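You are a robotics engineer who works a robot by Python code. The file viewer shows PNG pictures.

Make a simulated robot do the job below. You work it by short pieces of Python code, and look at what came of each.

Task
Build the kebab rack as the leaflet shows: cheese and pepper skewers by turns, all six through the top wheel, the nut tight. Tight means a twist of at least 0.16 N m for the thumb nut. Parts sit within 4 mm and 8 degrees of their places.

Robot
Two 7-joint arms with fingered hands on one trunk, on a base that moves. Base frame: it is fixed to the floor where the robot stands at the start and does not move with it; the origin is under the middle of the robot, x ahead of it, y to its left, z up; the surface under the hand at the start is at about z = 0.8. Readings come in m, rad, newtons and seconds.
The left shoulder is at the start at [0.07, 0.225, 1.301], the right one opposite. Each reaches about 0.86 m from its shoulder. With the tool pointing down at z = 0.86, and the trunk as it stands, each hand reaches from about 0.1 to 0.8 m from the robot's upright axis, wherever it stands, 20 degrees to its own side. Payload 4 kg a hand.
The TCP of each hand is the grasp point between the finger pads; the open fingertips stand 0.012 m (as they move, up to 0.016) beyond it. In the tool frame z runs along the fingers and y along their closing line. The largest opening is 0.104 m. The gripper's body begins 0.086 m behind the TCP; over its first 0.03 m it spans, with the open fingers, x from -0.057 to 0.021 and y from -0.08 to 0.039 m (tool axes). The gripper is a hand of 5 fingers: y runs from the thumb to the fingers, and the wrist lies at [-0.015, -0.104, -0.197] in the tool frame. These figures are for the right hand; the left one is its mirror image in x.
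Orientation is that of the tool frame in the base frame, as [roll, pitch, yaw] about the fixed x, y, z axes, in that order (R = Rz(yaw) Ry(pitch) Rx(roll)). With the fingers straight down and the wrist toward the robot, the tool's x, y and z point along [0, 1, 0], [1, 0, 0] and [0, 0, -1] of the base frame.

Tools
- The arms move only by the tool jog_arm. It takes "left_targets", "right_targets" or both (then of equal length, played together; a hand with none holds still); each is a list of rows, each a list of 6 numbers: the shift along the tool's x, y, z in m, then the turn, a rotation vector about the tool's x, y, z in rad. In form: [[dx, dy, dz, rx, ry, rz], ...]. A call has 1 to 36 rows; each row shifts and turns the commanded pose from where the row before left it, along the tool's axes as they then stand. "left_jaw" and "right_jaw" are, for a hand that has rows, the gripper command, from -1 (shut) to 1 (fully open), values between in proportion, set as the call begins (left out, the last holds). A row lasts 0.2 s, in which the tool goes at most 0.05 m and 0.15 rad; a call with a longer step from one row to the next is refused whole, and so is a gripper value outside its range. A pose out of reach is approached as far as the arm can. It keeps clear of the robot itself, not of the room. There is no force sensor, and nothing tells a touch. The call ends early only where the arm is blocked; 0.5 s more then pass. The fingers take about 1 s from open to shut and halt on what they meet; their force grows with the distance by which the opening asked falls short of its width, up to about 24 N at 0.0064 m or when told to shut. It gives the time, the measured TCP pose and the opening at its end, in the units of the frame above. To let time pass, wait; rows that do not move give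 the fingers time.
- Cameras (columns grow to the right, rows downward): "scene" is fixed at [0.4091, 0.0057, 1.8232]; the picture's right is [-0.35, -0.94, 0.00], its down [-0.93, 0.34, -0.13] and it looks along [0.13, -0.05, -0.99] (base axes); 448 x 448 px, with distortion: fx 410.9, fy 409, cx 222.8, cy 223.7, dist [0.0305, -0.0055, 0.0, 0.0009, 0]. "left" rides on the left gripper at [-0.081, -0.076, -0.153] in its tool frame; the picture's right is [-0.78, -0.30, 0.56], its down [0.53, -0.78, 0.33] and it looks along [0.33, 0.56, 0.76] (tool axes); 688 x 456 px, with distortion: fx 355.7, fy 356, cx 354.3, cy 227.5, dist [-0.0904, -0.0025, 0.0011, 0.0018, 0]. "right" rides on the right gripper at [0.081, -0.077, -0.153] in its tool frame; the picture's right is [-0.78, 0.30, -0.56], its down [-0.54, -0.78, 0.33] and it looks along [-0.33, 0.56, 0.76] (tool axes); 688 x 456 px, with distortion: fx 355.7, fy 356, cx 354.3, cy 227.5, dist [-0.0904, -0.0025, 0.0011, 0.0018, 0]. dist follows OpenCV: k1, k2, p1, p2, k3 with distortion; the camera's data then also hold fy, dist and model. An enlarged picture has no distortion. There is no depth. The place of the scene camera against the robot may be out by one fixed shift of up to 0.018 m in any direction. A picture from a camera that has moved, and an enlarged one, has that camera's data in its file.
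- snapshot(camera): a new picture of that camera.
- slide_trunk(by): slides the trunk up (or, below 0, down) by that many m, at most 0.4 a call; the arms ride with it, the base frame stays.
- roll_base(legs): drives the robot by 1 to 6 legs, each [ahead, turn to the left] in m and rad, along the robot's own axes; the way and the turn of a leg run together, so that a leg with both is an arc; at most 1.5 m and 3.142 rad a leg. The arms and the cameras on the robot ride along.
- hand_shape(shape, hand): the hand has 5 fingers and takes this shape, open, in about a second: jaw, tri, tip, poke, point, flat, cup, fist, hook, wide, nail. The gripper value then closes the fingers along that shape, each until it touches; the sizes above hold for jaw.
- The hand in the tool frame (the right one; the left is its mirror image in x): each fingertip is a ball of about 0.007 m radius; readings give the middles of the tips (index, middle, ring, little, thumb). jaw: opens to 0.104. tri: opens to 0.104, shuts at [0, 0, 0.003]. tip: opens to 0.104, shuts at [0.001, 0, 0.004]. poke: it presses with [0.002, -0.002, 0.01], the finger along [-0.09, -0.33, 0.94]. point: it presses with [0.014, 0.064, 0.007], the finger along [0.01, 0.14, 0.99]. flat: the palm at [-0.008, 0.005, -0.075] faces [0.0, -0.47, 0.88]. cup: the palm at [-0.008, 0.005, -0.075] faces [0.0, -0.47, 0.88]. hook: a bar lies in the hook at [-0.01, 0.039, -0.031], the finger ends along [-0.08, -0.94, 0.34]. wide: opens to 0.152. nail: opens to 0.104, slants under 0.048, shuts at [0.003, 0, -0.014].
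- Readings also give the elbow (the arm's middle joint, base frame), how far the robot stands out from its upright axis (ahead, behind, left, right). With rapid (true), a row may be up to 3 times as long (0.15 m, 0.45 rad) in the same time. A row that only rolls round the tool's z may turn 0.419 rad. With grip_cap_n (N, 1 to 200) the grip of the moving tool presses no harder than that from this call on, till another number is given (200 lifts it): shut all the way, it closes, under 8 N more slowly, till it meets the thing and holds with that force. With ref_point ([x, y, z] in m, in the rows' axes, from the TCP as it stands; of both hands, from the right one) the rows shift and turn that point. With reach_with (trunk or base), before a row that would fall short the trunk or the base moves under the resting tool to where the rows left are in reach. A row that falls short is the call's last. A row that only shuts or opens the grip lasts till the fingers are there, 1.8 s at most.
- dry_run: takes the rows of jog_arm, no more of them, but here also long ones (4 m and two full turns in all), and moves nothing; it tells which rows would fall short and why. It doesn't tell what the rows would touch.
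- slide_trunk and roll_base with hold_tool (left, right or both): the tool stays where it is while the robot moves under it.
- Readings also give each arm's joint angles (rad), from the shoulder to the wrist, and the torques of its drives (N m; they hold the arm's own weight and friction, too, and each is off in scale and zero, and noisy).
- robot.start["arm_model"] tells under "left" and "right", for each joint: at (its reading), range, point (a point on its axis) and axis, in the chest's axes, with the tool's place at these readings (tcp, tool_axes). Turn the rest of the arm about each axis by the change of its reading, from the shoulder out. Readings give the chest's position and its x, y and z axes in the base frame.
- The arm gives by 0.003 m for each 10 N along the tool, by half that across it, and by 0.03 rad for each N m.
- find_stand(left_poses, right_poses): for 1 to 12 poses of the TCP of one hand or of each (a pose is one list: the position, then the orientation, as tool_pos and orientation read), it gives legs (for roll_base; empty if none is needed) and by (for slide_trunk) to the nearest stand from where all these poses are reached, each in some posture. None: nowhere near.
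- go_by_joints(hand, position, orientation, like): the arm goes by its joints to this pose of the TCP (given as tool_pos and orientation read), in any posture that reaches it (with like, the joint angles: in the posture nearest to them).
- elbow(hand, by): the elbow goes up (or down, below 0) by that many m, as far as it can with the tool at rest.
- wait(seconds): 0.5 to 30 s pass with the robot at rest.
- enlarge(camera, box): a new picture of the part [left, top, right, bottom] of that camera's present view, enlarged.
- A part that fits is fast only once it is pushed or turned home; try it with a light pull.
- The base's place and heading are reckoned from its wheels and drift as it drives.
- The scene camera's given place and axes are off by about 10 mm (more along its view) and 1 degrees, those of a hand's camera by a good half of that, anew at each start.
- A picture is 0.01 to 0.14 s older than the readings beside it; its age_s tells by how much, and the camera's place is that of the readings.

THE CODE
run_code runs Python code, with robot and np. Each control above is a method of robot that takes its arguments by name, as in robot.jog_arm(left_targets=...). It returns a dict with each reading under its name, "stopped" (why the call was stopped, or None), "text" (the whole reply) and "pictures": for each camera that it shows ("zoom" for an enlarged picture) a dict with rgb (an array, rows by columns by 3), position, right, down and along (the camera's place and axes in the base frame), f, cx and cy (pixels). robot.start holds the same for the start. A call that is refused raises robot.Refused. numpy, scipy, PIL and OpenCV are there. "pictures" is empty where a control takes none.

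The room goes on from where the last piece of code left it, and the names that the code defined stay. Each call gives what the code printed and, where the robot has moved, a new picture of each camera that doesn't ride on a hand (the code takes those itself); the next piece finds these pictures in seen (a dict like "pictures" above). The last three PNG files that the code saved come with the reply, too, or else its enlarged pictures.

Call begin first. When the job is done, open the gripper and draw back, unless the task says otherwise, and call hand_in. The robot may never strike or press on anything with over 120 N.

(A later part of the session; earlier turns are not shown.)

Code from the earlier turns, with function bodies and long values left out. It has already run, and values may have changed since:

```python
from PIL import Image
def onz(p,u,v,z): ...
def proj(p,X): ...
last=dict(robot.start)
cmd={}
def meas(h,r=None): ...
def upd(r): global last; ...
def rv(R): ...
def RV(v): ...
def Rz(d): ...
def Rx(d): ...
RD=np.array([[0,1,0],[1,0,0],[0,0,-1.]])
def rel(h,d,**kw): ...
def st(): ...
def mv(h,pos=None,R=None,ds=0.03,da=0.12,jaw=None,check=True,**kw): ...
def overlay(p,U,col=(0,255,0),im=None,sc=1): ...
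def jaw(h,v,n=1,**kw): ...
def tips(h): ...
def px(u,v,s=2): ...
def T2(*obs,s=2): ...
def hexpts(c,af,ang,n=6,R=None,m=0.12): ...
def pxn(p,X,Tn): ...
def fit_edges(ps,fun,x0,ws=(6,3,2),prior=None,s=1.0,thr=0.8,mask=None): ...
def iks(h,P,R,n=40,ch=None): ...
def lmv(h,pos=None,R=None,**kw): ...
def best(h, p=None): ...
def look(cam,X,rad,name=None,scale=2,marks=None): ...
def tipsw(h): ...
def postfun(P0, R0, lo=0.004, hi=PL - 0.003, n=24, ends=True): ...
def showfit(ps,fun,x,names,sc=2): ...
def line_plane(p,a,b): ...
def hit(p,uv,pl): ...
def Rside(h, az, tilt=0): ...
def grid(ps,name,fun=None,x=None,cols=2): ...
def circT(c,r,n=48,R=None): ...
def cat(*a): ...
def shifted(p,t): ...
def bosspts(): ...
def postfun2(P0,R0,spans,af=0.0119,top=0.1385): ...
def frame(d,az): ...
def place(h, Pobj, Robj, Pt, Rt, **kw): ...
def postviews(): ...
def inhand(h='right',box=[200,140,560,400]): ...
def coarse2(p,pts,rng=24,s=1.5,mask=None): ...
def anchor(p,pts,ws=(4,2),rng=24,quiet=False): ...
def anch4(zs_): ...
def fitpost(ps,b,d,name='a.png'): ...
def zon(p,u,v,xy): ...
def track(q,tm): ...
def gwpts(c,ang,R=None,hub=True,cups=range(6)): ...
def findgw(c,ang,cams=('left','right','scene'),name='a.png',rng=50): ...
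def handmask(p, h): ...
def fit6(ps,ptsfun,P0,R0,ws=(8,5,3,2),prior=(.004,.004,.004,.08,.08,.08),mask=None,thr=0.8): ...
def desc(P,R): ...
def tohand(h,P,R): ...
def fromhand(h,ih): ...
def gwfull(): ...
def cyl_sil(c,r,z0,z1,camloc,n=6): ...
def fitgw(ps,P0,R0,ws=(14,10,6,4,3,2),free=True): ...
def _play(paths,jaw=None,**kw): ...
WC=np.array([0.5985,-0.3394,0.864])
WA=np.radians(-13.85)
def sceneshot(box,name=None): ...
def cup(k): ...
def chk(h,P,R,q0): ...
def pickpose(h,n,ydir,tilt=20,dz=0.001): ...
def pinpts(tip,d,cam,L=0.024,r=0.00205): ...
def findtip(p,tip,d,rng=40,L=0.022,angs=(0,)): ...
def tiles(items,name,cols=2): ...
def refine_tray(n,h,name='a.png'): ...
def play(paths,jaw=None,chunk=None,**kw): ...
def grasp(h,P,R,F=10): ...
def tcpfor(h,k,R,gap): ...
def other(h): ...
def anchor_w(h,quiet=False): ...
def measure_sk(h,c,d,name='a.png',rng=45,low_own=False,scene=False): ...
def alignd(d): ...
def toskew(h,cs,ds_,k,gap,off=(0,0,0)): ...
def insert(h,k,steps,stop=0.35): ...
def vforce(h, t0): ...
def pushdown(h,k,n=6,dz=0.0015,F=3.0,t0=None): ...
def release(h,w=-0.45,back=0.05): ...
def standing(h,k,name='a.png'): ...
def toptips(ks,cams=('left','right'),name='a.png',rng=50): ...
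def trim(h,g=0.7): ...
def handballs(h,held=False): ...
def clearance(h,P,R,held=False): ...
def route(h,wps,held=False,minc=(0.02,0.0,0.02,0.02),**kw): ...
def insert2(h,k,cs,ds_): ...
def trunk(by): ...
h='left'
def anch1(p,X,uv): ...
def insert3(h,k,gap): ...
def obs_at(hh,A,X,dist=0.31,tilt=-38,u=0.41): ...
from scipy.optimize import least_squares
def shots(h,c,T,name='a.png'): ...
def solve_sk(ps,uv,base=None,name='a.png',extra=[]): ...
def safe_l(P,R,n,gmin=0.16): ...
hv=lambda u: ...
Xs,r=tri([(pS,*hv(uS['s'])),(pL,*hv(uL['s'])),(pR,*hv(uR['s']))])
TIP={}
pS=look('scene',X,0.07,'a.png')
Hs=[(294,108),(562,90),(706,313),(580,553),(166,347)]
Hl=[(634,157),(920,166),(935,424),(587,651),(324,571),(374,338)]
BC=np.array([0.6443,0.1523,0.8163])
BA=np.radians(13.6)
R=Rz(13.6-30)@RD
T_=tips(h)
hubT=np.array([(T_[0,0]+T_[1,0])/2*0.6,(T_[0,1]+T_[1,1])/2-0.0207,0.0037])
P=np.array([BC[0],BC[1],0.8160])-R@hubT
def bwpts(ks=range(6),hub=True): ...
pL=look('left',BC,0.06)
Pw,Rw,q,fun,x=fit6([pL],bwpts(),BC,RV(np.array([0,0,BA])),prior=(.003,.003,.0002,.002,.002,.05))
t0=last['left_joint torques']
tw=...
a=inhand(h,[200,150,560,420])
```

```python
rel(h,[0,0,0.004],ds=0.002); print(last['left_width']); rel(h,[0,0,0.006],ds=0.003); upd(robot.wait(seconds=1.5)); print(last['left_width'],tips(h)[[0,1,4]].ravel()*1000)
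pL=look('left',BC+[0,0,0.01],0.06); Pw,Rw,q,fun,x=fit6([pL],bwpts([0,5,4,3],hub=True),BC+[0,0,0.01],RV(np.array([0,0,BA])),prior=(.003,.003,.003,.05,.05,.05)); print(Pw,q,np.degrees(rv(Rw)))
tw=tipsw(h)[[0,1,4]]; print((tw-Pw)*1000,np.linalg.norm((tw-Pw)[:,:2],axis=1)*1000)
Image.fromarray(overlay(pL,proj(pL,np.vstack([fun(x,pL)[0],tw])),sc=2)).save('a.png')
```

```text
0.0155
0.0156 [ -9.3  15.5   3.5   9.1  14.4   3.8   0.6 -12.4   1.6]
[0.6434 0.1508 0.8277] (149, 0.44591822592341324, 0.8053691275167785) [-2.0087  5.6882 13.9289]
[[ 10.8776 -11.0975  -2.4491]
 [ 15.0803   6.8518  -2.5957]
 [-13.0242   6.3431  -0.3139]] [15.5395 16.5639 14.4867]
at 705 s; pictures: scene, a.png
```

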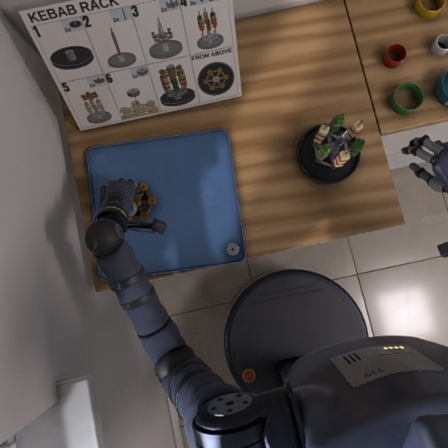

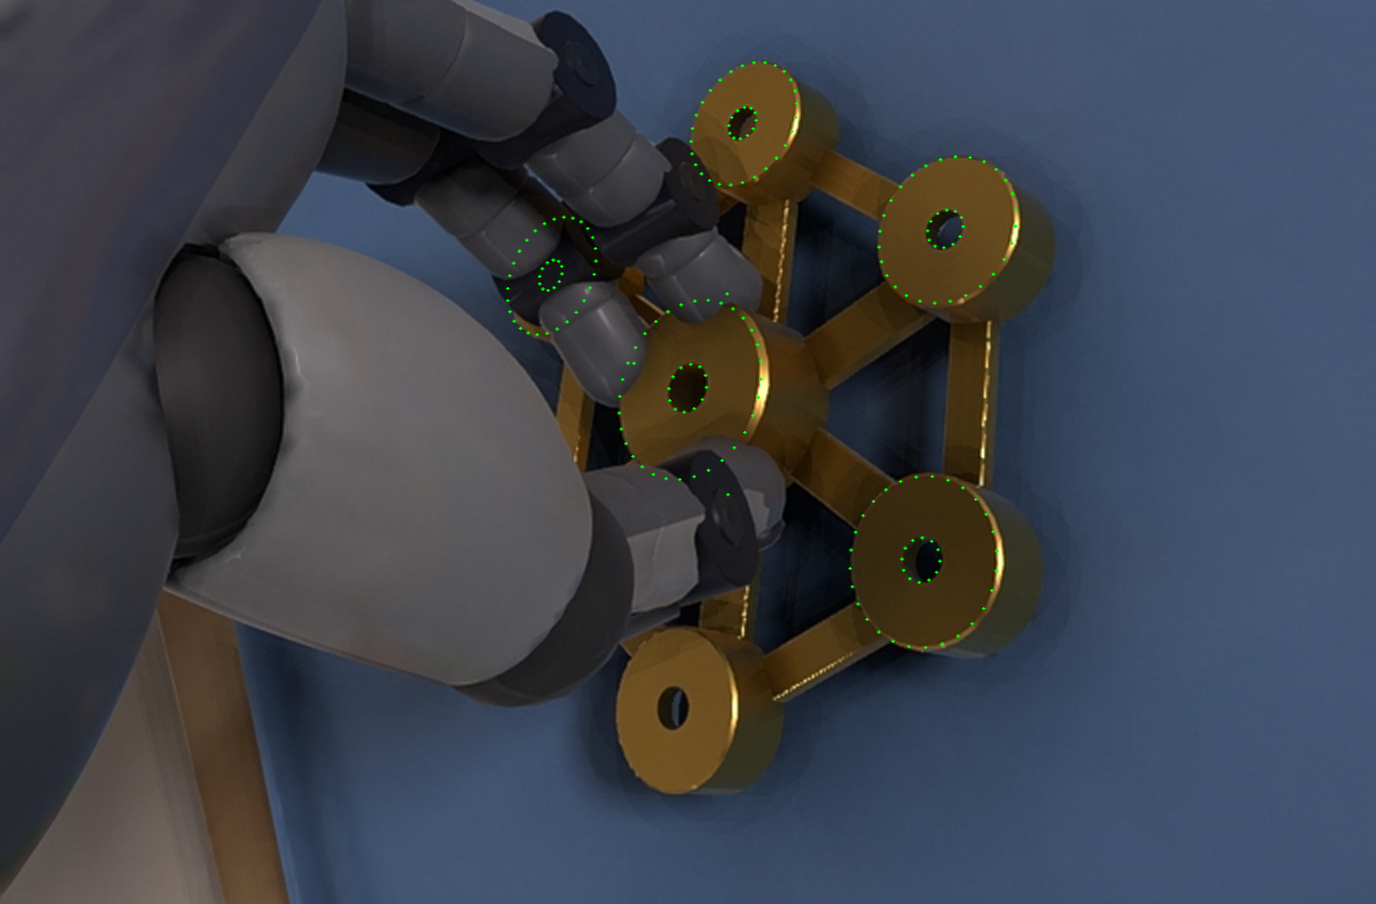

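```python
def bwfit(P0,R0,ks=(0,5,4,3),name=None,cam='left',prior=(.003,.003,.003,.05,.05,.05)):
    p=look(cam,P0,0.06); Pw,Rw,q,fun,x=fit6([p],bwpts(ks,hub=True),P0,R0,prior=prior)
    print('wheel',Pw,q,'tilt',np.degrees(Rw[:2,2]).round(2),'yaw',round(np.degrees(np.arctan2(Rw[1,0],Rw[0,0])),2))
    if name: Image.fromarray(overlay(p,proj(p,fun(x,p)[0]),sc=2)).save(name)
    return Pw,Rw
rel(h,[0,0,-0.0095],ds=0.003); jaw(h,-0.42,grip_cap_n=200); print(last['left_width'])
Pw,Rw=bwfit(BC,RV(np.array([0,0,BA])),prior=(.003,.003,.0005,.01,.01,.05)); tw=tipsw(h)[[0,1,4]]; print((tw-Pw)*1000)
mid_=((tw[0]+tw[1])/2*0.52+tw[2]*0.48); d=Pw-mid_; d[2]=0.8150-tw[:,2].mean(); print(d); 
t0=last['left_joint torques']; rel(h,np.clip(d,-0.002,0.002)); print(vforce(h,t0).round(1),tipsw(h)[[0,1,4]])
jaw(h,-1,grip_cap_n=5); print(last['left_width'],tips(h)[[0,1,4]].ravel()*1000)
rel(h,[0,0,0.004],ds=0.002); print(last['left_width']); rel(h,[0,0,0.006],ds=0.003); 
Pw,Rw=bwfit(Pw+[0,0,0.01],Rw); upd(robot.wait(seconds=3)); print(last['left_width'],tips(h)[[0,1,4]].ravel()*1000)
Pw,Rw=bwfit(Pw,Rw,name='a.png')
```

```text
0.0314
wheel [0.6426 0.1501 0.817 ] (163, 0.38152887103099875, 0.8282208588957055) tilt [ 0.6  -0.51] yaw 13.51
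[[ 19.69   -12.0651  -1.8252]
 [ 24.3083   5.8525  -0.6548]
 [-20.2506  11.1082  -1.0769]]
[-0.0017 -0.0037 -0.0008]
[ 1.3 -0.4 -0.7] [[0.6601 0.1362 0.8163]
 [0.6645 0.1535 0.8164]
 [0.6199 0.1588 0.8159]]
0.016 [ -7.7  15.2   3.7   9.1  15.4   4.3   0.3 -14.5   3.1]
0.0147
wheel [0.6428 0.1501 0.8269] (55, 0.381183126831926, 0.6909090909090909) tilt [-0.43 -3.23] yaw 14.28
0.0135 [ -8.9  12.    2.6   9.3  13.5   3.4   0.  -10.    2.1]
wheel [0.6427 0.1496 0.8272] (61, 0.6194979845058244, 0.6885245901639344) tilt [-1.2  -3.49] yaw 14.24
at 714 s; pictures: scene, a.png
```

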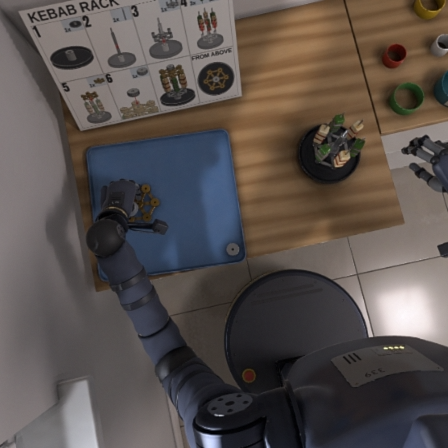

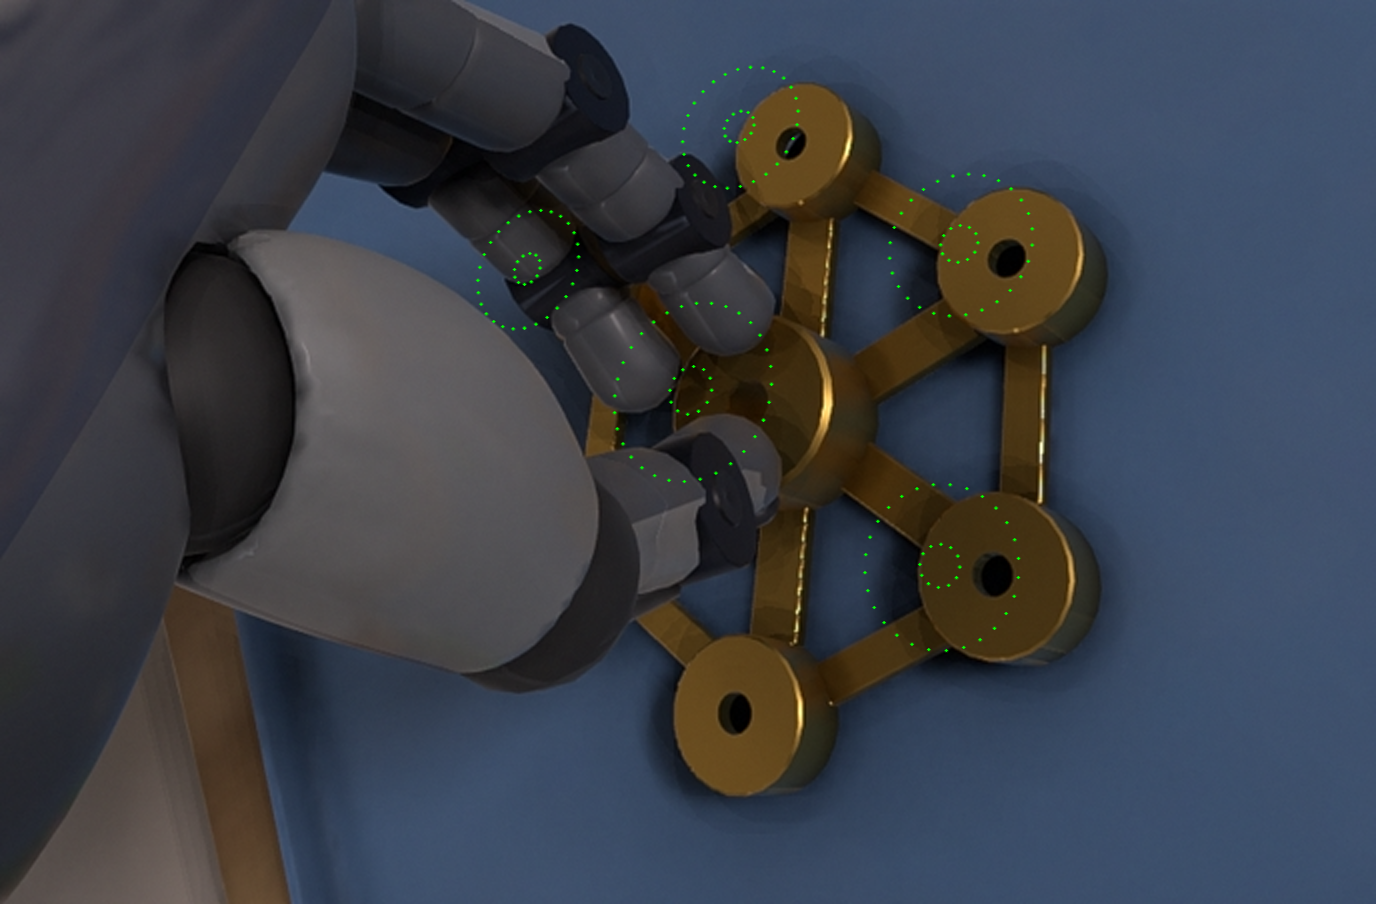

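```python
jaw(h,-0.36,grip_cap_n=200); print(last['left_width'])
Pw,Rw=bwfit(np.array([0.6428,0.1501,0.8165]),RV(np.array([0,0,BA])),prior=(.003,.003,.0005,.01,.01,.05),name='b.png')
def tipsrel(Pw):
    tw=tipsw(h)[[0,1,4]]; return tw,np.linalg.norm((tw-Pw)[:,:2],axis=1)*1000
tw,rr=tipsrel(Pw); print(tw[:,2],rr)
d=Pw-((tw[0]+tw[1])/2*0.52+tw[2]*0.48); d[2]=0; print(d); rel(h,d); t0=last['left_joint torques']
for dz in (0.006,0.003,0.0015,0.001,0.001,0.001,0.001):
    rel(h,[0,0,-dz],ds=0.002); f=vforce(h,t0); tw,rr=tipsrel(Pw); print(f.round(1),tw[:,2],rr.round(1),round(cmd[h][0][2],4))
    if f[2]>2.2: break
```

```text
0.0321
wheel [0.6403 0.147  0.8175] (158, 0.36079839112783024, 0.8670886075949367) tilt [ 0.46 -0.42] yaw 13.83
[0.8254 0.8254 0.8263] [23.593  28.2156 25.445 ]
[-0.0017 -0.0046  0.    ]
[-1.2 -0.3  0.6] [0.8176 0.8175 0.8186] [23.5 24.3 26.7] 0.8229
[-0.3  0.1 -0.2] [0.8152 0.8151 0.8162] [24.8 25.1 25.7] 0.8199
[-1.4  0.5  2.1] [0.8149 0.8148 0.8159] [24.8 25.1 25.7] 0.8184
[-1.5  0.7  5.3] [0.8149 0.8149 0.8155] [25.2 25.4 24.9] 0.8174
at 718 s; pictures: scene, b.png
```

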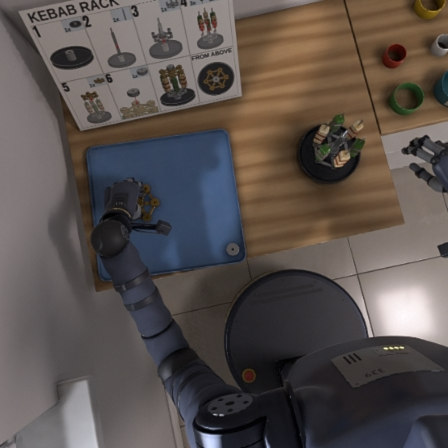

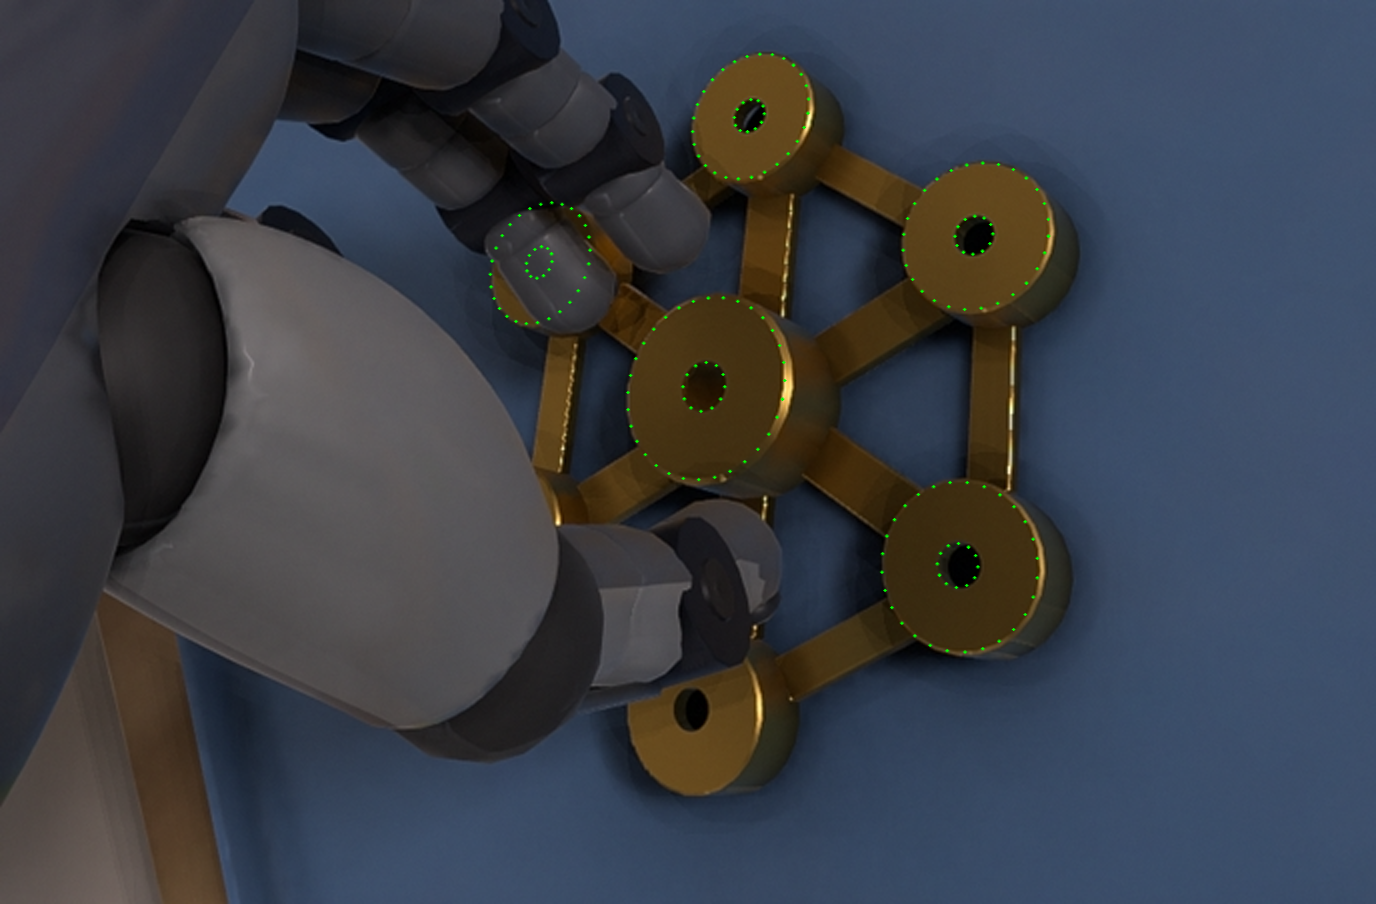

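```python
rel(h,[0,0,0.003]); Pw0=Pw.copy()
for i in range(6):
    rel(h,-R[:,1]*0.002,ds=0.002); Pw,Rw=bwfit(Pw,Rw,prior=(.003,.003,.0003,.01,.01,.05)); tw,rr=tipsrel(Pw); print('   ',tw[:,2],rr.round(1),((Pw-Pw0)*1000).round(1))
    if np.linalg.norm((Pw-Pw0)[:2])>0.003: break
Pw,Rw=bwfit(Pw,Rw,prior=(.003,.003,.0003,.01,.01,.05),name='a.png')
```

```text
wheel [0.6414 0.1466 0.8177] (163, 0.3889519459573063, 0.8343558282208589) tilt [ 0.49 -0.54] yaw 13.75
    [0.8147 0.8144 0.8159] [24.3 23.  27.9] [ 1.1 -0.4  0.1]
wheel [0.6416 0.1469 0.8179] (160, 0.37746952267752054, 0.91875) tilt [ 0.48 -0.59] yaw 13.87
    [0.8171 0.8169 0.8184] [20.  20.6 30.8] [ 1.3 -0.1  0.4]
wheel [0.6406 0.1465 0.818 ] (161, 0.36375577213175914, 0.8571428571428571) tilt [ 0.66 -0.62] yaw 13.9
    [0.8153 0.8156 0.8171] [19.3 20.4 31.4] [ 0.3 -0.4  0.5]
wheel [0.6392 0.1468 0.818 ] (156, 0.38121808370081933, 0.8653846153846154) tilt [ 0.59 -0.65] yaw 13.8
    [0.8186 0.8173 0.8188] [20.  19.3 31.7] [-1.1 -0.1  0.5]
wheel [0.6383 0.1477 0.8181] (158, 0.3609955786577115, 0.879746835443038) tilt [ 0.61 -0.34] yaw 13.43
    [0.8166 0.8162 0.8177] [19.1 17.8 33.4] [-2.   0.7  0.6]
wheel [0.6365 0.1468 0.8177] (158, 0.412680230079736, 0.8734177215189873) tilt [ 0.86 -0.63] yaw 13.2
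    [0.8155 0.8152 0.8167] [17.8 17.3 34.4] [-3.8 -0.2  0.2]
wheel [0.6367 0.1468 0.8175] (167, 0.4135624090828427, 0.8502994011976048) tilt [ 0.71 -0.66] yaw 13.16
at 722 s; pictures: scene, a.png
```

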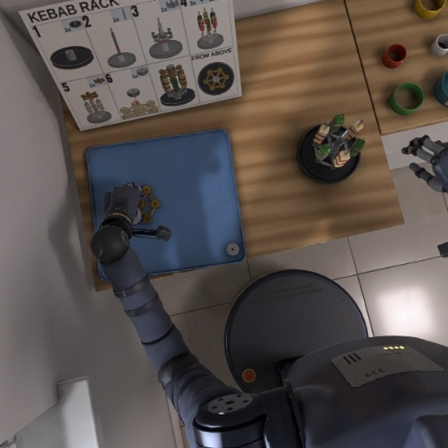

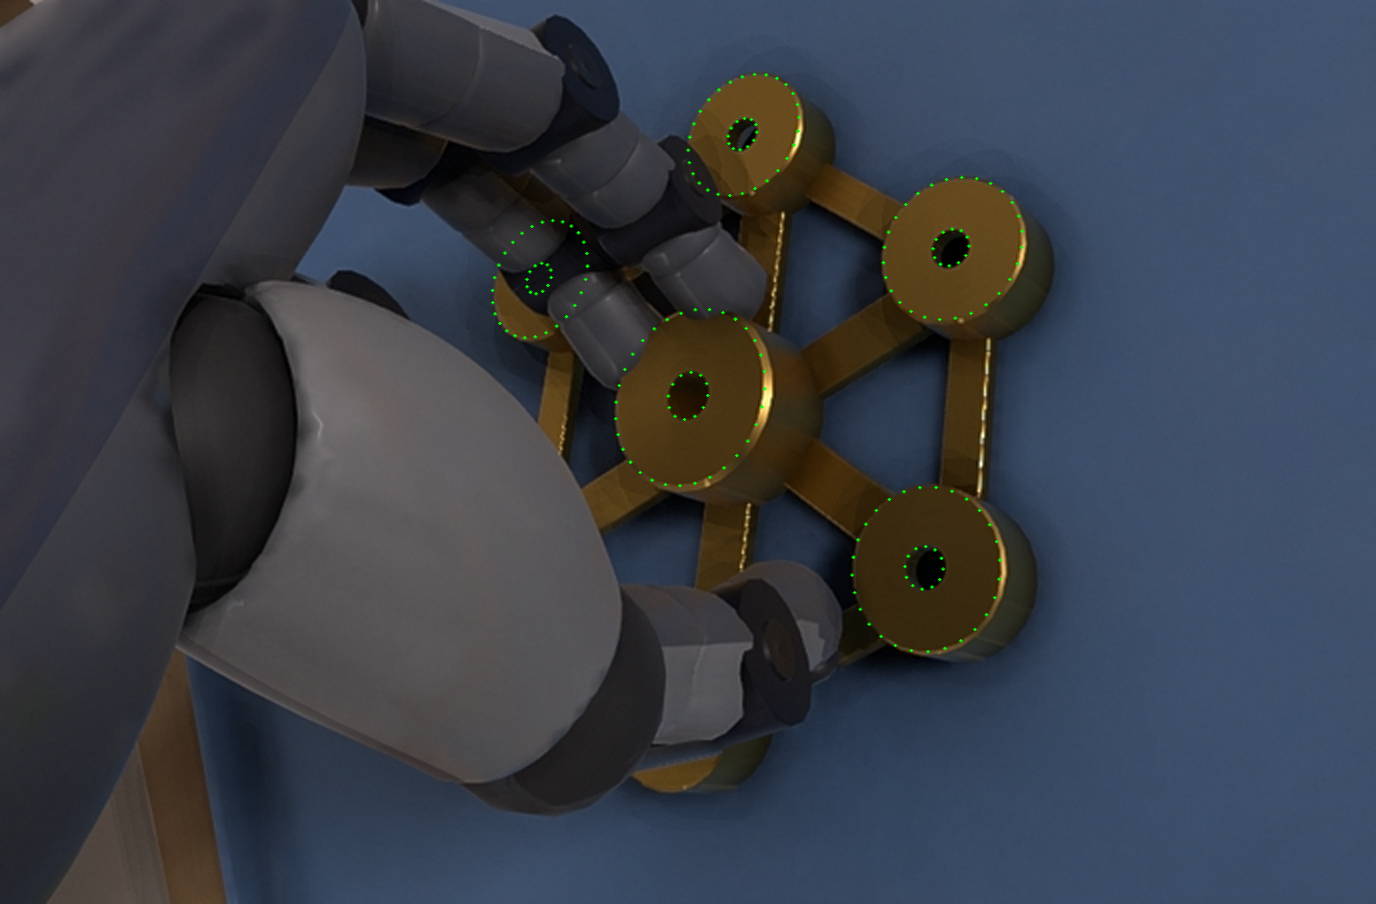

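```python
tw,rr=tipsrel(Pw); d=Pw-((tw[0]+tw[1])/2*0.52+tw[2]*0.48); d[2]=0; print(d)
rel(h,d+[0,0,0.001],ds=0.003); Pw,Rw=bwfit(Pw,Rw,prior=(.003,.003,.0003,.01,.01,.05))
R=Rz(13.3-30)@RD@Rx(-2); mv(h,cmd[h][0],R); tw,rr=tipsrel(Pw); print(tw[:,2],rr)
d=Pw-((tw[0]+tw[1])/2*0.52+tw[2]*0.48); d[2]=0.8152-tw[:2,2].mean(); print(d); t0=last['left_joint torques']; rel(h,np.clip(d,-.003,.003)); tw,rr=tipsrel(Pw); print(vforce(h,t0).round(1),tw[:,2],rr)
jaw(h,-1,grip_cap_n=12); print(last['left_width'],tips(h)[[0,1,4]].ravel()*1000); Pw,Rw=bwfit(Pw,Rw)
for dz in (0.003,0.003,0.003,0.004):
    rel(h,[0,0,dz],ds=0.002); print(last['left_width'],vforce(h,t0).round(1)); Pw,Rw=bwfit(Pw+[0,0,dz],Rw)
for i in range(3):
    upd(robot.wait(seconds=3)); print(last['left_width'],tips(h)[[0,1,4]].ravel()*1000,vforce(h,t0).round(1)); Pw,Rw=bwfit(Pw,Rw,name='a.png')
```

```text
[ 0.0088 -0.0017  0.    ]
wheel [0.636  0.1471 0.8174] (167, 0.40509551151879086, 0.8203592814371258) tilt [ 0.81 -0.57] yaw 13.26
[0.8181 0.8171 0.8168] [23.6105 25.6961 25.5115]
[ 0.0001 -0.0003 -0.0024]
[-0.8 -0.6  1.5] [0.8172 0.8169 0.8159] [25.0224 24.8035 24.403 ]
0.0192 [ -9.3  14.5   4.1   9.4  16.4   4.9   0.1 -18.2   3.6]
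wheel [0.6384 0.1469 0.8181] (165, 0.41797395035505397, 0.8484848484848485) tilt [ 0.76 -0.58] yaw 13.12
0.0162 [ 0.6 -0.5 -2.9]
wheel [0.6339 0.1447 0.8266] (107, 0.602963775297652, 0.7850467289719626) tilt [ 4.2  -3.73] yaw 15.09
0.0161 [ 1.2 -0.5 -3.8]
wheel [0.6369 0.1463 0.8229] (155, 0.3733541430744663, 0.8709677419354839) tilt [1.63 0.64] yaw 15.01
0.0161 [ 0.7 -0.6 -3.2]
wheel [0.6355 0.1461 0.8272] (156, 0.38531920360953353, 0.8269230769230769) tilt [1.65 1.23] yaw 14.52
0.0161 [ 1.1 -0.8 -3.6]
wheel [0.6383 0.1465 0.8289] (162, 0.4032574247743665, 0.8271604938271605) tilt [1.52 1.  ] yaw 14.31
0.0154 [ -9.3  15.    4.1   8.2  14.2   4.3   0.1 -17.5   3.3] [ 0.4 -0.5 -3.2]
wheel [0.6384 0.1463 0.8289] (155, 0.39916902440364294, 0.8516129032258064) tilt [ 1.76 -0.98] yaw 14.48
0.016 [ -8.1  14.8   4.5   8.9  13.4   4.3   0.1 -17.5   3.3] [ 0.3 -0.3 -2.4]
wheel [0.6385 0.1463 0.8289] (165, 0.4676113955338478, 0.7818181818181819) tilt [ 1.43 -0.78] yaw 15.75
0.0163 [ -8.1  14.8   4.5  10.5  13.1   2.9   1.8 -15.9   3.3] [-0.5 -0.1 -1.6]
wheel [0.6384 0.1465 0.8291] (162, 0.4192293745786013, 0.8395061728395061) tilt [ 1.37 -1.03] yaw 15.5
at 738 s; pictures: scene, a.png
```

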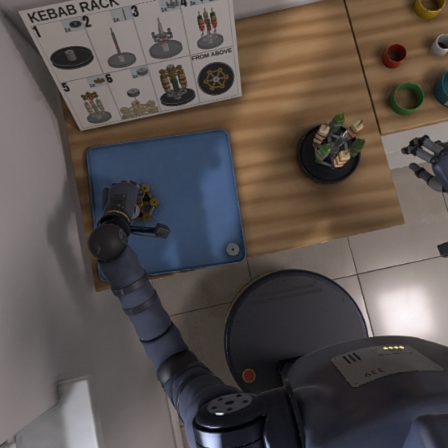

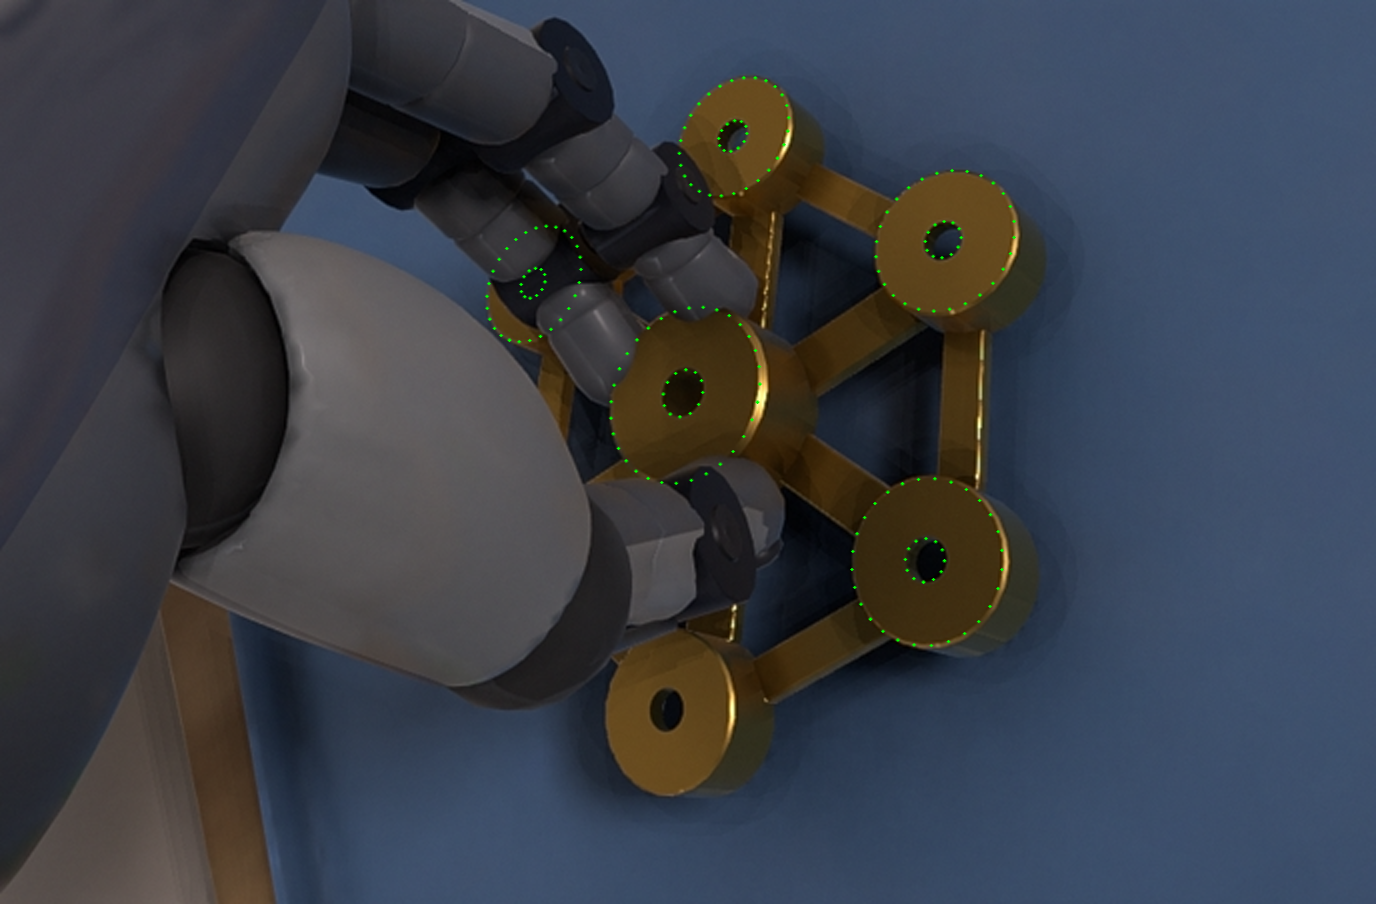

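```python
Po,Ro,Cc,y=obs_at('right',250,WC+[0,0,0.075],0.30); print(Po,Cc,y,clearance('right',Po,Ro))
print(route('right',[([0.56,-0.49,1.01],Rz(40)@RD@Rx(-38)),(Po,Ro)]))
Pm,Rm=cmd[h]; WH=(Rm.T@(Pw-Pm),Rm.T@Rw); print(WH[0]*1000)
def handfor(Pt,Rt): Rh=Rt@WH[1].T; return np.array(Pt)-Rh@WH[0],Rh
Pt,Rt=handfor([Xs[0],Xs[1],0.9756+0.012+0.03],RV(np.array([0,0,WA])))
print(lmv(h,[0.64,0.10,0.86],cmd[h][1],ds=0.02)); print(lmv(h,[0.63,-0.12,0.93],Rz(-30)@RD@Rx(-2),ds=0.025)); print(last['left_width'])
print(lmv(h,[0.61,-0.20,Pt[2]],Rt,ds=0.025)); print(last['left_width'],tips(h)[[0,1,4]].ravel()*1000)
Pg=cmd[h][0]+cmd[h][1]@WH[0]; Pw,Rw=bwfit(Pg,cmd[h][1]@WH[1],name='a.png'); print((Pw-Pg)*1000); st()
p=look('right',Pg,0.07,'b.png')
```

```text
[ 0.6352 -0.4683  1.0075] [ 0.5081 -0.5877  1.081 ] 70.89877694896097 [0.0604 0.1566 0.7304 1.    ]
True
[-0.2367  2.1247  2.9733]
True
True
0.0162
True
0.0162 [ -8.1  14.8   4.5   8.2  13.1   4.2   0.2 -16.7   3.3]
wheel [ 0.6083 -0.2029  1.0192] (131, 0.4666771309375441, 0.8015267175572519) tilt [ 0.06 -0.83] yaw -13.69
[-3.1379 -1.0905  1.6371]
left [ 0.6106 -0.2017  1.0188] err [ 0.6    -1.7    -1.6312] [ 0.2329  0.1173 -0.359 ] w 0.0162 
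   q [0.723, 0.218, -0.555, 1.953, 0.606, -1.679, 0.19] elb [0.42, 0.0857, 0.9974]
right [ 0.6356 -0.4688  1.0074] err [ 0.3913 -0.5422 -0.1378] [ 0.0928  0.0283 -0.2415] w 0.0257 
   q [0.848, 0.815, -0.696, 1.178, 2.297, -1.286, -1.412] elb [0.2752, -0.641, 1.0859]
t 746.9 chest [0.0866, -0.1528, 1.2294] [0.0882, -0.1522, -0.152] [0.645, 0.27, 0.355, 0.534]
at 747 s; pictures: scene, a.png, b.png
```

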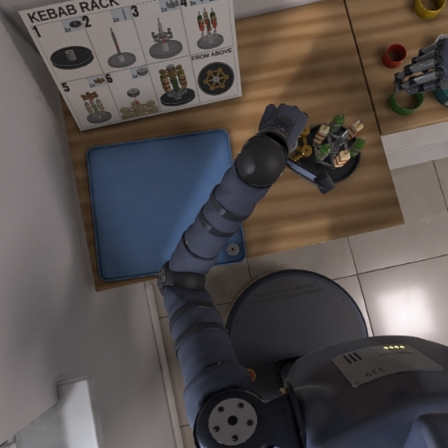

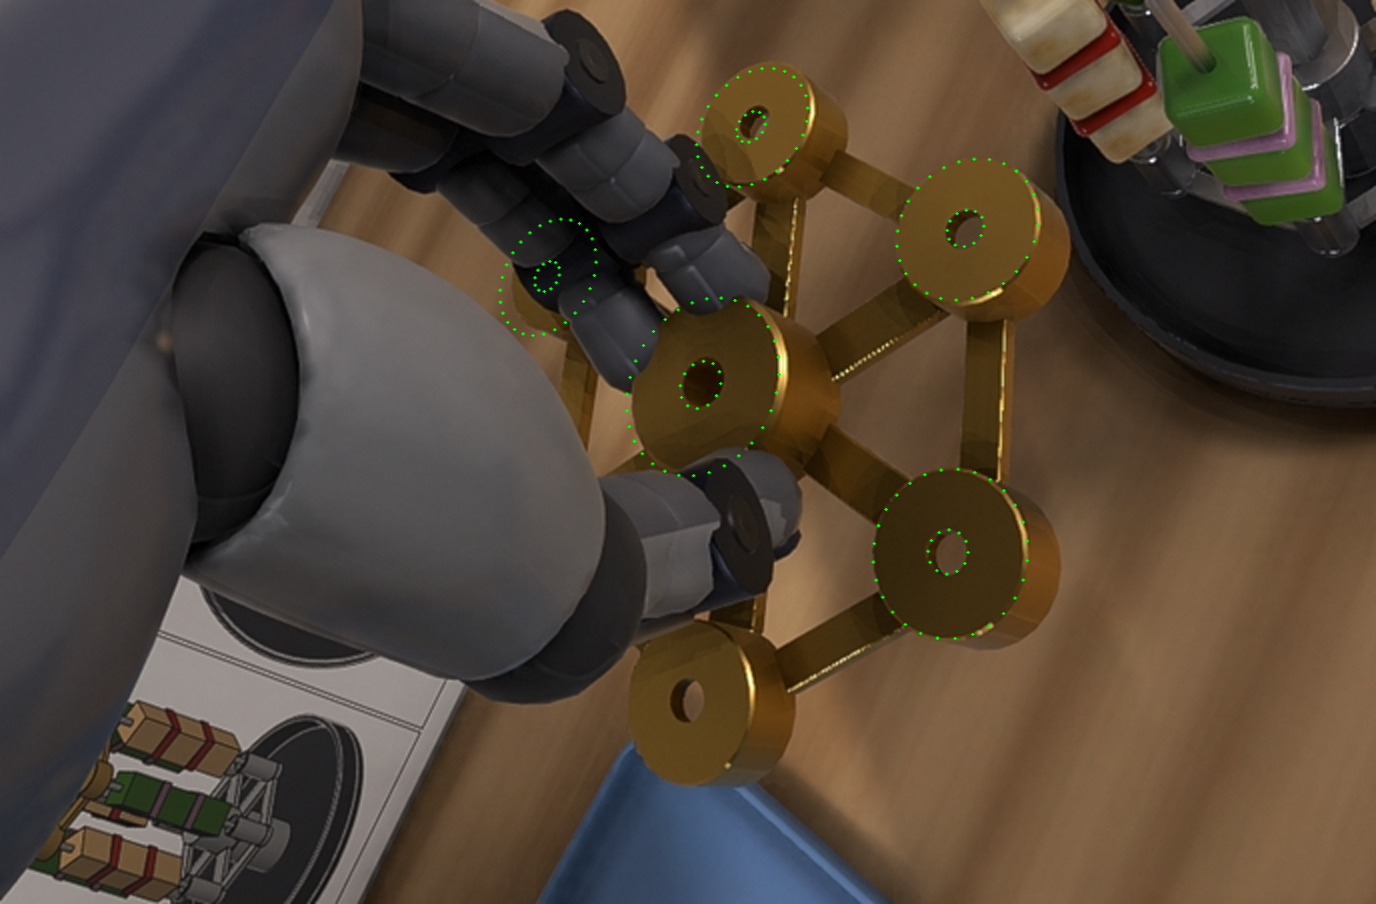

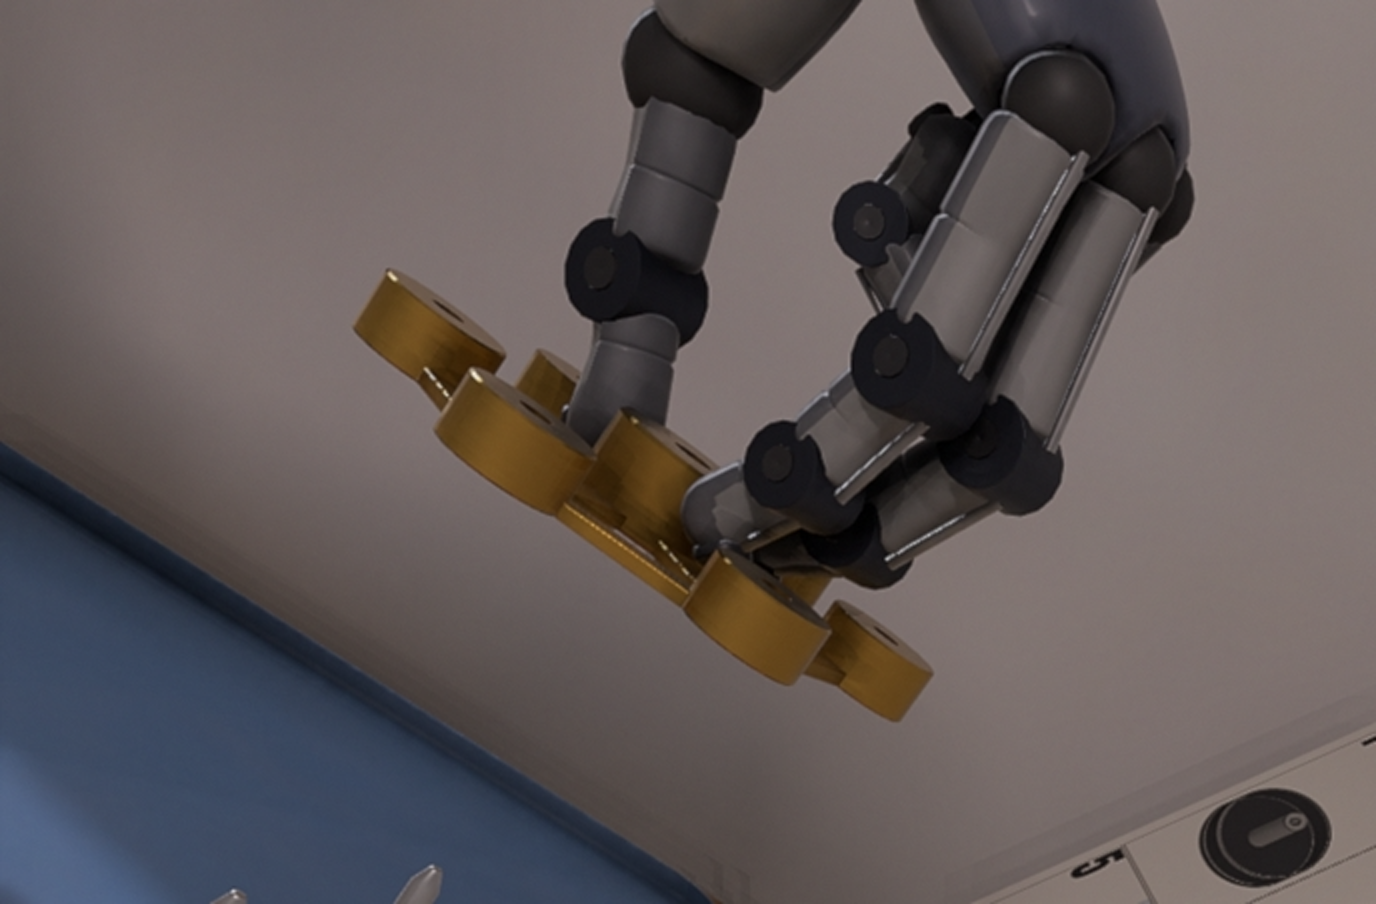

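```python
Pt,Rt=handfor([Xs[0],Xs[1],0.9756+0.012+0.03],RV(np.array([0,0,WA]))); print(lmv(h,Pt,Rt,ds=0.02)); rel(h,[0,0,-0.015],ds=0.006)
Pg=cmd[h][0]+cmd[h][1]@WH[0]
pL=look('left',Pg-[0,0,0.015],0.06); pR=look('right',Pg-[0,0,0.02],0.05)
Pw,Rw,q,fun,x=fit6([pL],bwpts((0,5,4,3)),Pg,cmd[h][1]@WH[1]); print(Pw,q,np.degrees(Rw[:2,2]),np.degrees(np.arctan2(Rw[1,0],Rw[0,0])))
mk=np.vstack([fun(x,pL)[0],[Xs],list(TIP.values())])
Image.fromarray(overlay(pL,proj(pL,mk),sc=2)).save('a.png'); Image.fromarray(overlay(pR,proj(pR,mk),sc=2)).save('b.png')
print(proj(pL,[Xs]+list(TIP.values()))*2,proj(pR,[Xs]+list(TIP.values()))*2,last['left_width'])
```

```text
True
[ 0.6    -0.3393  1.0015] (71, 0.6592000612748639, 0.7183098591549296) [-0.7651 -0.3443] -13.901955831168314
[[739.0596 416.731 ]
 [596.9848 292.1493]
 [559.1977 540.2024]
 [733.6539 744.5011]
 [980.0754 544.9242]
 [976.4673 261.7908]
 [791.3054 153.4012]] [[647.4416 480.529 ]
 [925.5753 748.6467]
 [800.8465 549.7088]
 [499.1417 345.4307]
 [291.4803 371.6498]
 [413.8289 601.8765]
 [754.4343 802.5036]] 0.0159
at 750 s; pictures: scene, a.png, b.png
```

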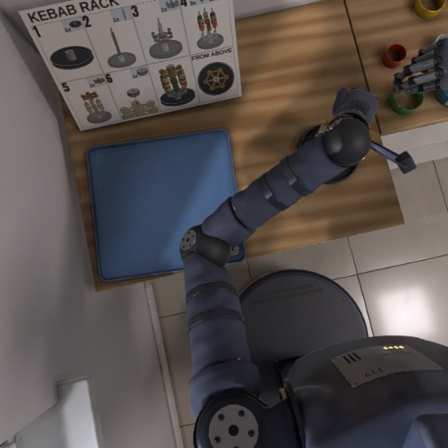

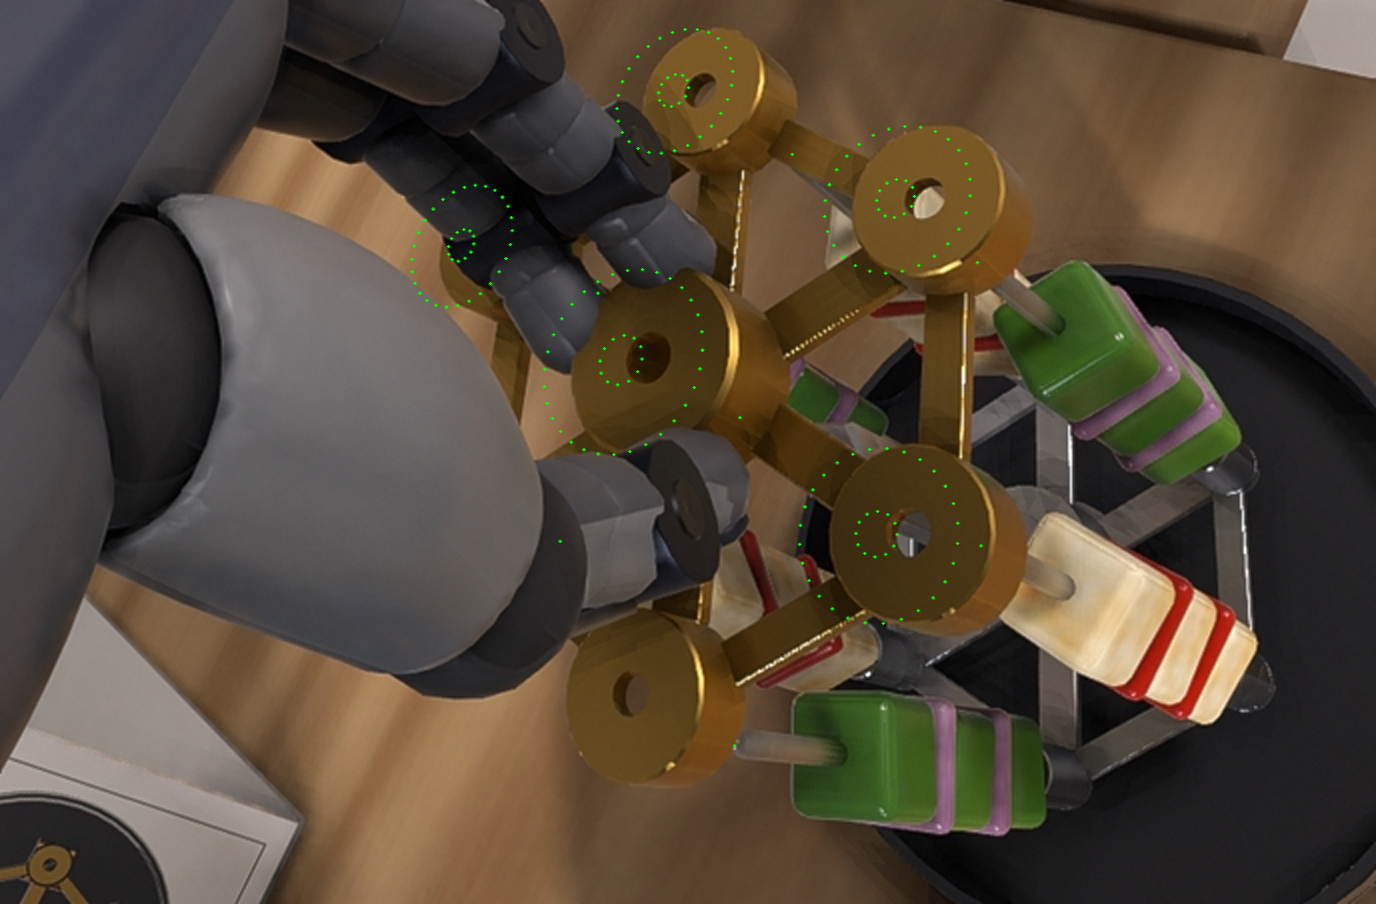

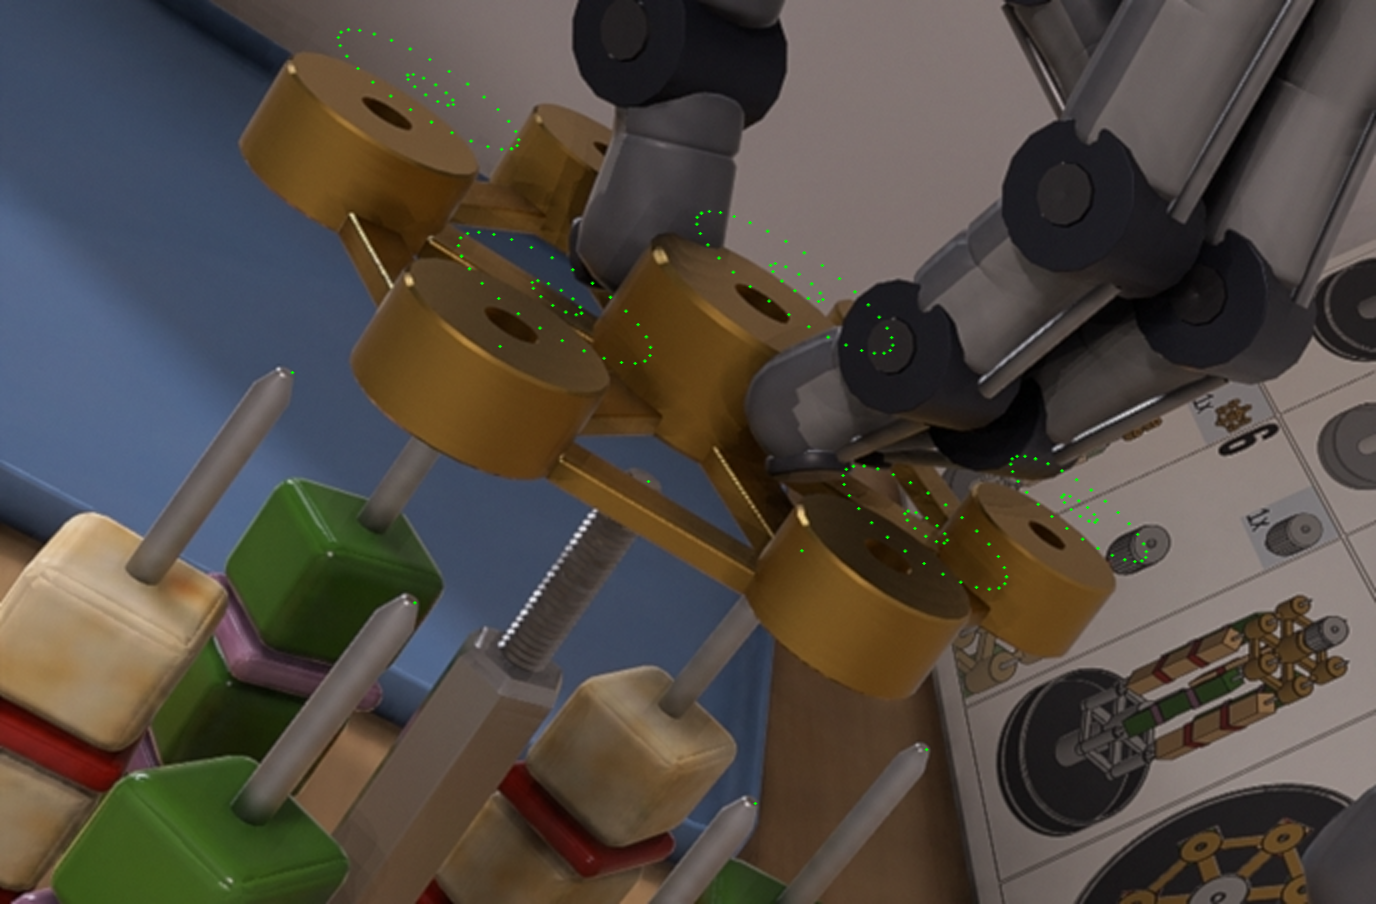

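```python
def bwpt(k_): return np.array([0,0,0.0044]) if k_=='h' else 0.042*np.array([np.cos(k_*np.pi/3),np.sin(k_*np.pi/3),0])
def bwsolve(obs,P0,R0):
    def f(x):
        Rr=RV(x[3:])@R0; return np.concatenate([proj(p,P0+x[:3]+Rr@bwpt(k_))[0]-np.array(u)/2 for p,d in obs for k_,u in d.items()])
    s_=least_squares(f,np.zeros(6),x_scale=[.001]*3+[.02]*3); Pw=P0+s_.x[:3]; Rw=RV(s_.x[3:])@R0
    print('res',s_.fun.round(1)); print('wheel-stud',((Pw-Xs)*1000).round(1),'tilt',np.degrees(Rw[:2,2]).round(2),'yaw',round(np.degrees(np.arctan2(Rw[1,0],Rw[0,0])),2)); return Pw,Rw
pRa=anch1(pR,TIP[4],(407.5/2,600.5/2)); pLa=anch1(pL,TIP[2],(737/2,744/2))
oL={5:(699,91),4:(926,198),3:(910,534),2:(631,694),'h':(648,357)}; oR={3:(387,113),4:(511,324),5:(887,556),0:(1046,534),'h':(763,302)}
R0=RV(np.array([0,0,WA]))
bwsolve([(pLa,oL)],Pg,R0); bwsolve([(pRa,oR)],Pg,R0); Pw,Rw=bwsolve([(pLa,oL),(pRa,oR)],Pg,R0); st()
```

```text
res [-0.1 -0.7 -0.2  0.4  0.  -0.7 -0.6  0.2  1.   0.9]
wheel-stud [-1.3 -1.4 23.3] tilt [-1.49 -0.31] yaw -13.92
res [ 0.5 -1.  -0.   0.3  0.1 -0.3  0.7 -0.6 -1.3  1.6]
wheel-stud [-1.3 -3.  22.3] tilt [-0.63 -0.42] yaw -13.94
res [ 1.6  0.8 -0.1  1.  -0.4 -1.2  0.3 -0.8  2.3  1.1  1.9 -0.3  0.9  0.3 -0.  -1.2  0.5 -1.6 -1.   1.5]
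wheel-stud [-0.8 -1.6 21.9] tilt [-0.75 -0.5 ] yaw -13.97
left [ 0.5996 -0.3389  1.0004] err [ 1.8846 -1.594  -5.0312] [ 0.3157  0.1966 -0.3601] w 0.0159 
   q [0.944, 0.054, -0.939, 1.672, 0.553, -1.485, 0.478] elb [0.4588, 0.0207, 1.0499]
right [ 0.6356 -0.4684  1.0074] err [ 0.3913 -0.1422 -0.1378] [ 0.0928  0.0283 -0.2415] w 0.0257 
   q [0.85, 0.815, -0.696, 1.178, 2.297, -1.286, -1.41] elb [0.2752, -0.641, 1.0859]
t 750.0 chest [0.0864, -0.1523, 1.2293] [0.0882, -0.1522, -0.152] [0.645, 0.27, 0.308, 0.534]
at 750 s; pictures: none, as the robot has not moved
```

```python
place(h,Pw,Rw,[Xs[0],Xs[1],Pw[2]],R0,ds=0.003,da=0.03)
t0=last['left_joint torques']; tot=0
def bwlook(zc):
    global pL,pR
    pL=look('left',[Xs[0],Xs[1],zc-0.01],0.06); pR=look('right',[Xs[0],Xs[1],zc-0.015],0.05)
    Image.fromarray(overlay(pL,[],sc=2)).save('a.png'); Image.fromarray(overlay(pR,[],sc=2)).save('b.png')
for dz in (0.007,0.003,0.003,0.003):
    rel(h,[0,0,-dz],ds=0.002); tot+=dz; f=vforce(h,t0); print(round(tot*1000),f.round(1),last['left_width'],meas(h)[0])
    if f[2]>3: break
bwlook(Pw[2]-tot)
```

```text
7 [-0.6  0.9  0.1] 0.0159 [ 0.5987 -0.3366  0.9956]
10 [-0.6  0.2 -0.5] 0.0159 [ 0.5995 -0.3364  0.9914]
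13 [-0.2  1.   0.3] 0.0159 [ 0.5987 -0.337   0.9904]
16 [-0.2  0.9 -0. ] 0.0159 [ 0.5981 -0.3373  0.9874]
at 754 s; pictures: scene, a.png, b.png
```

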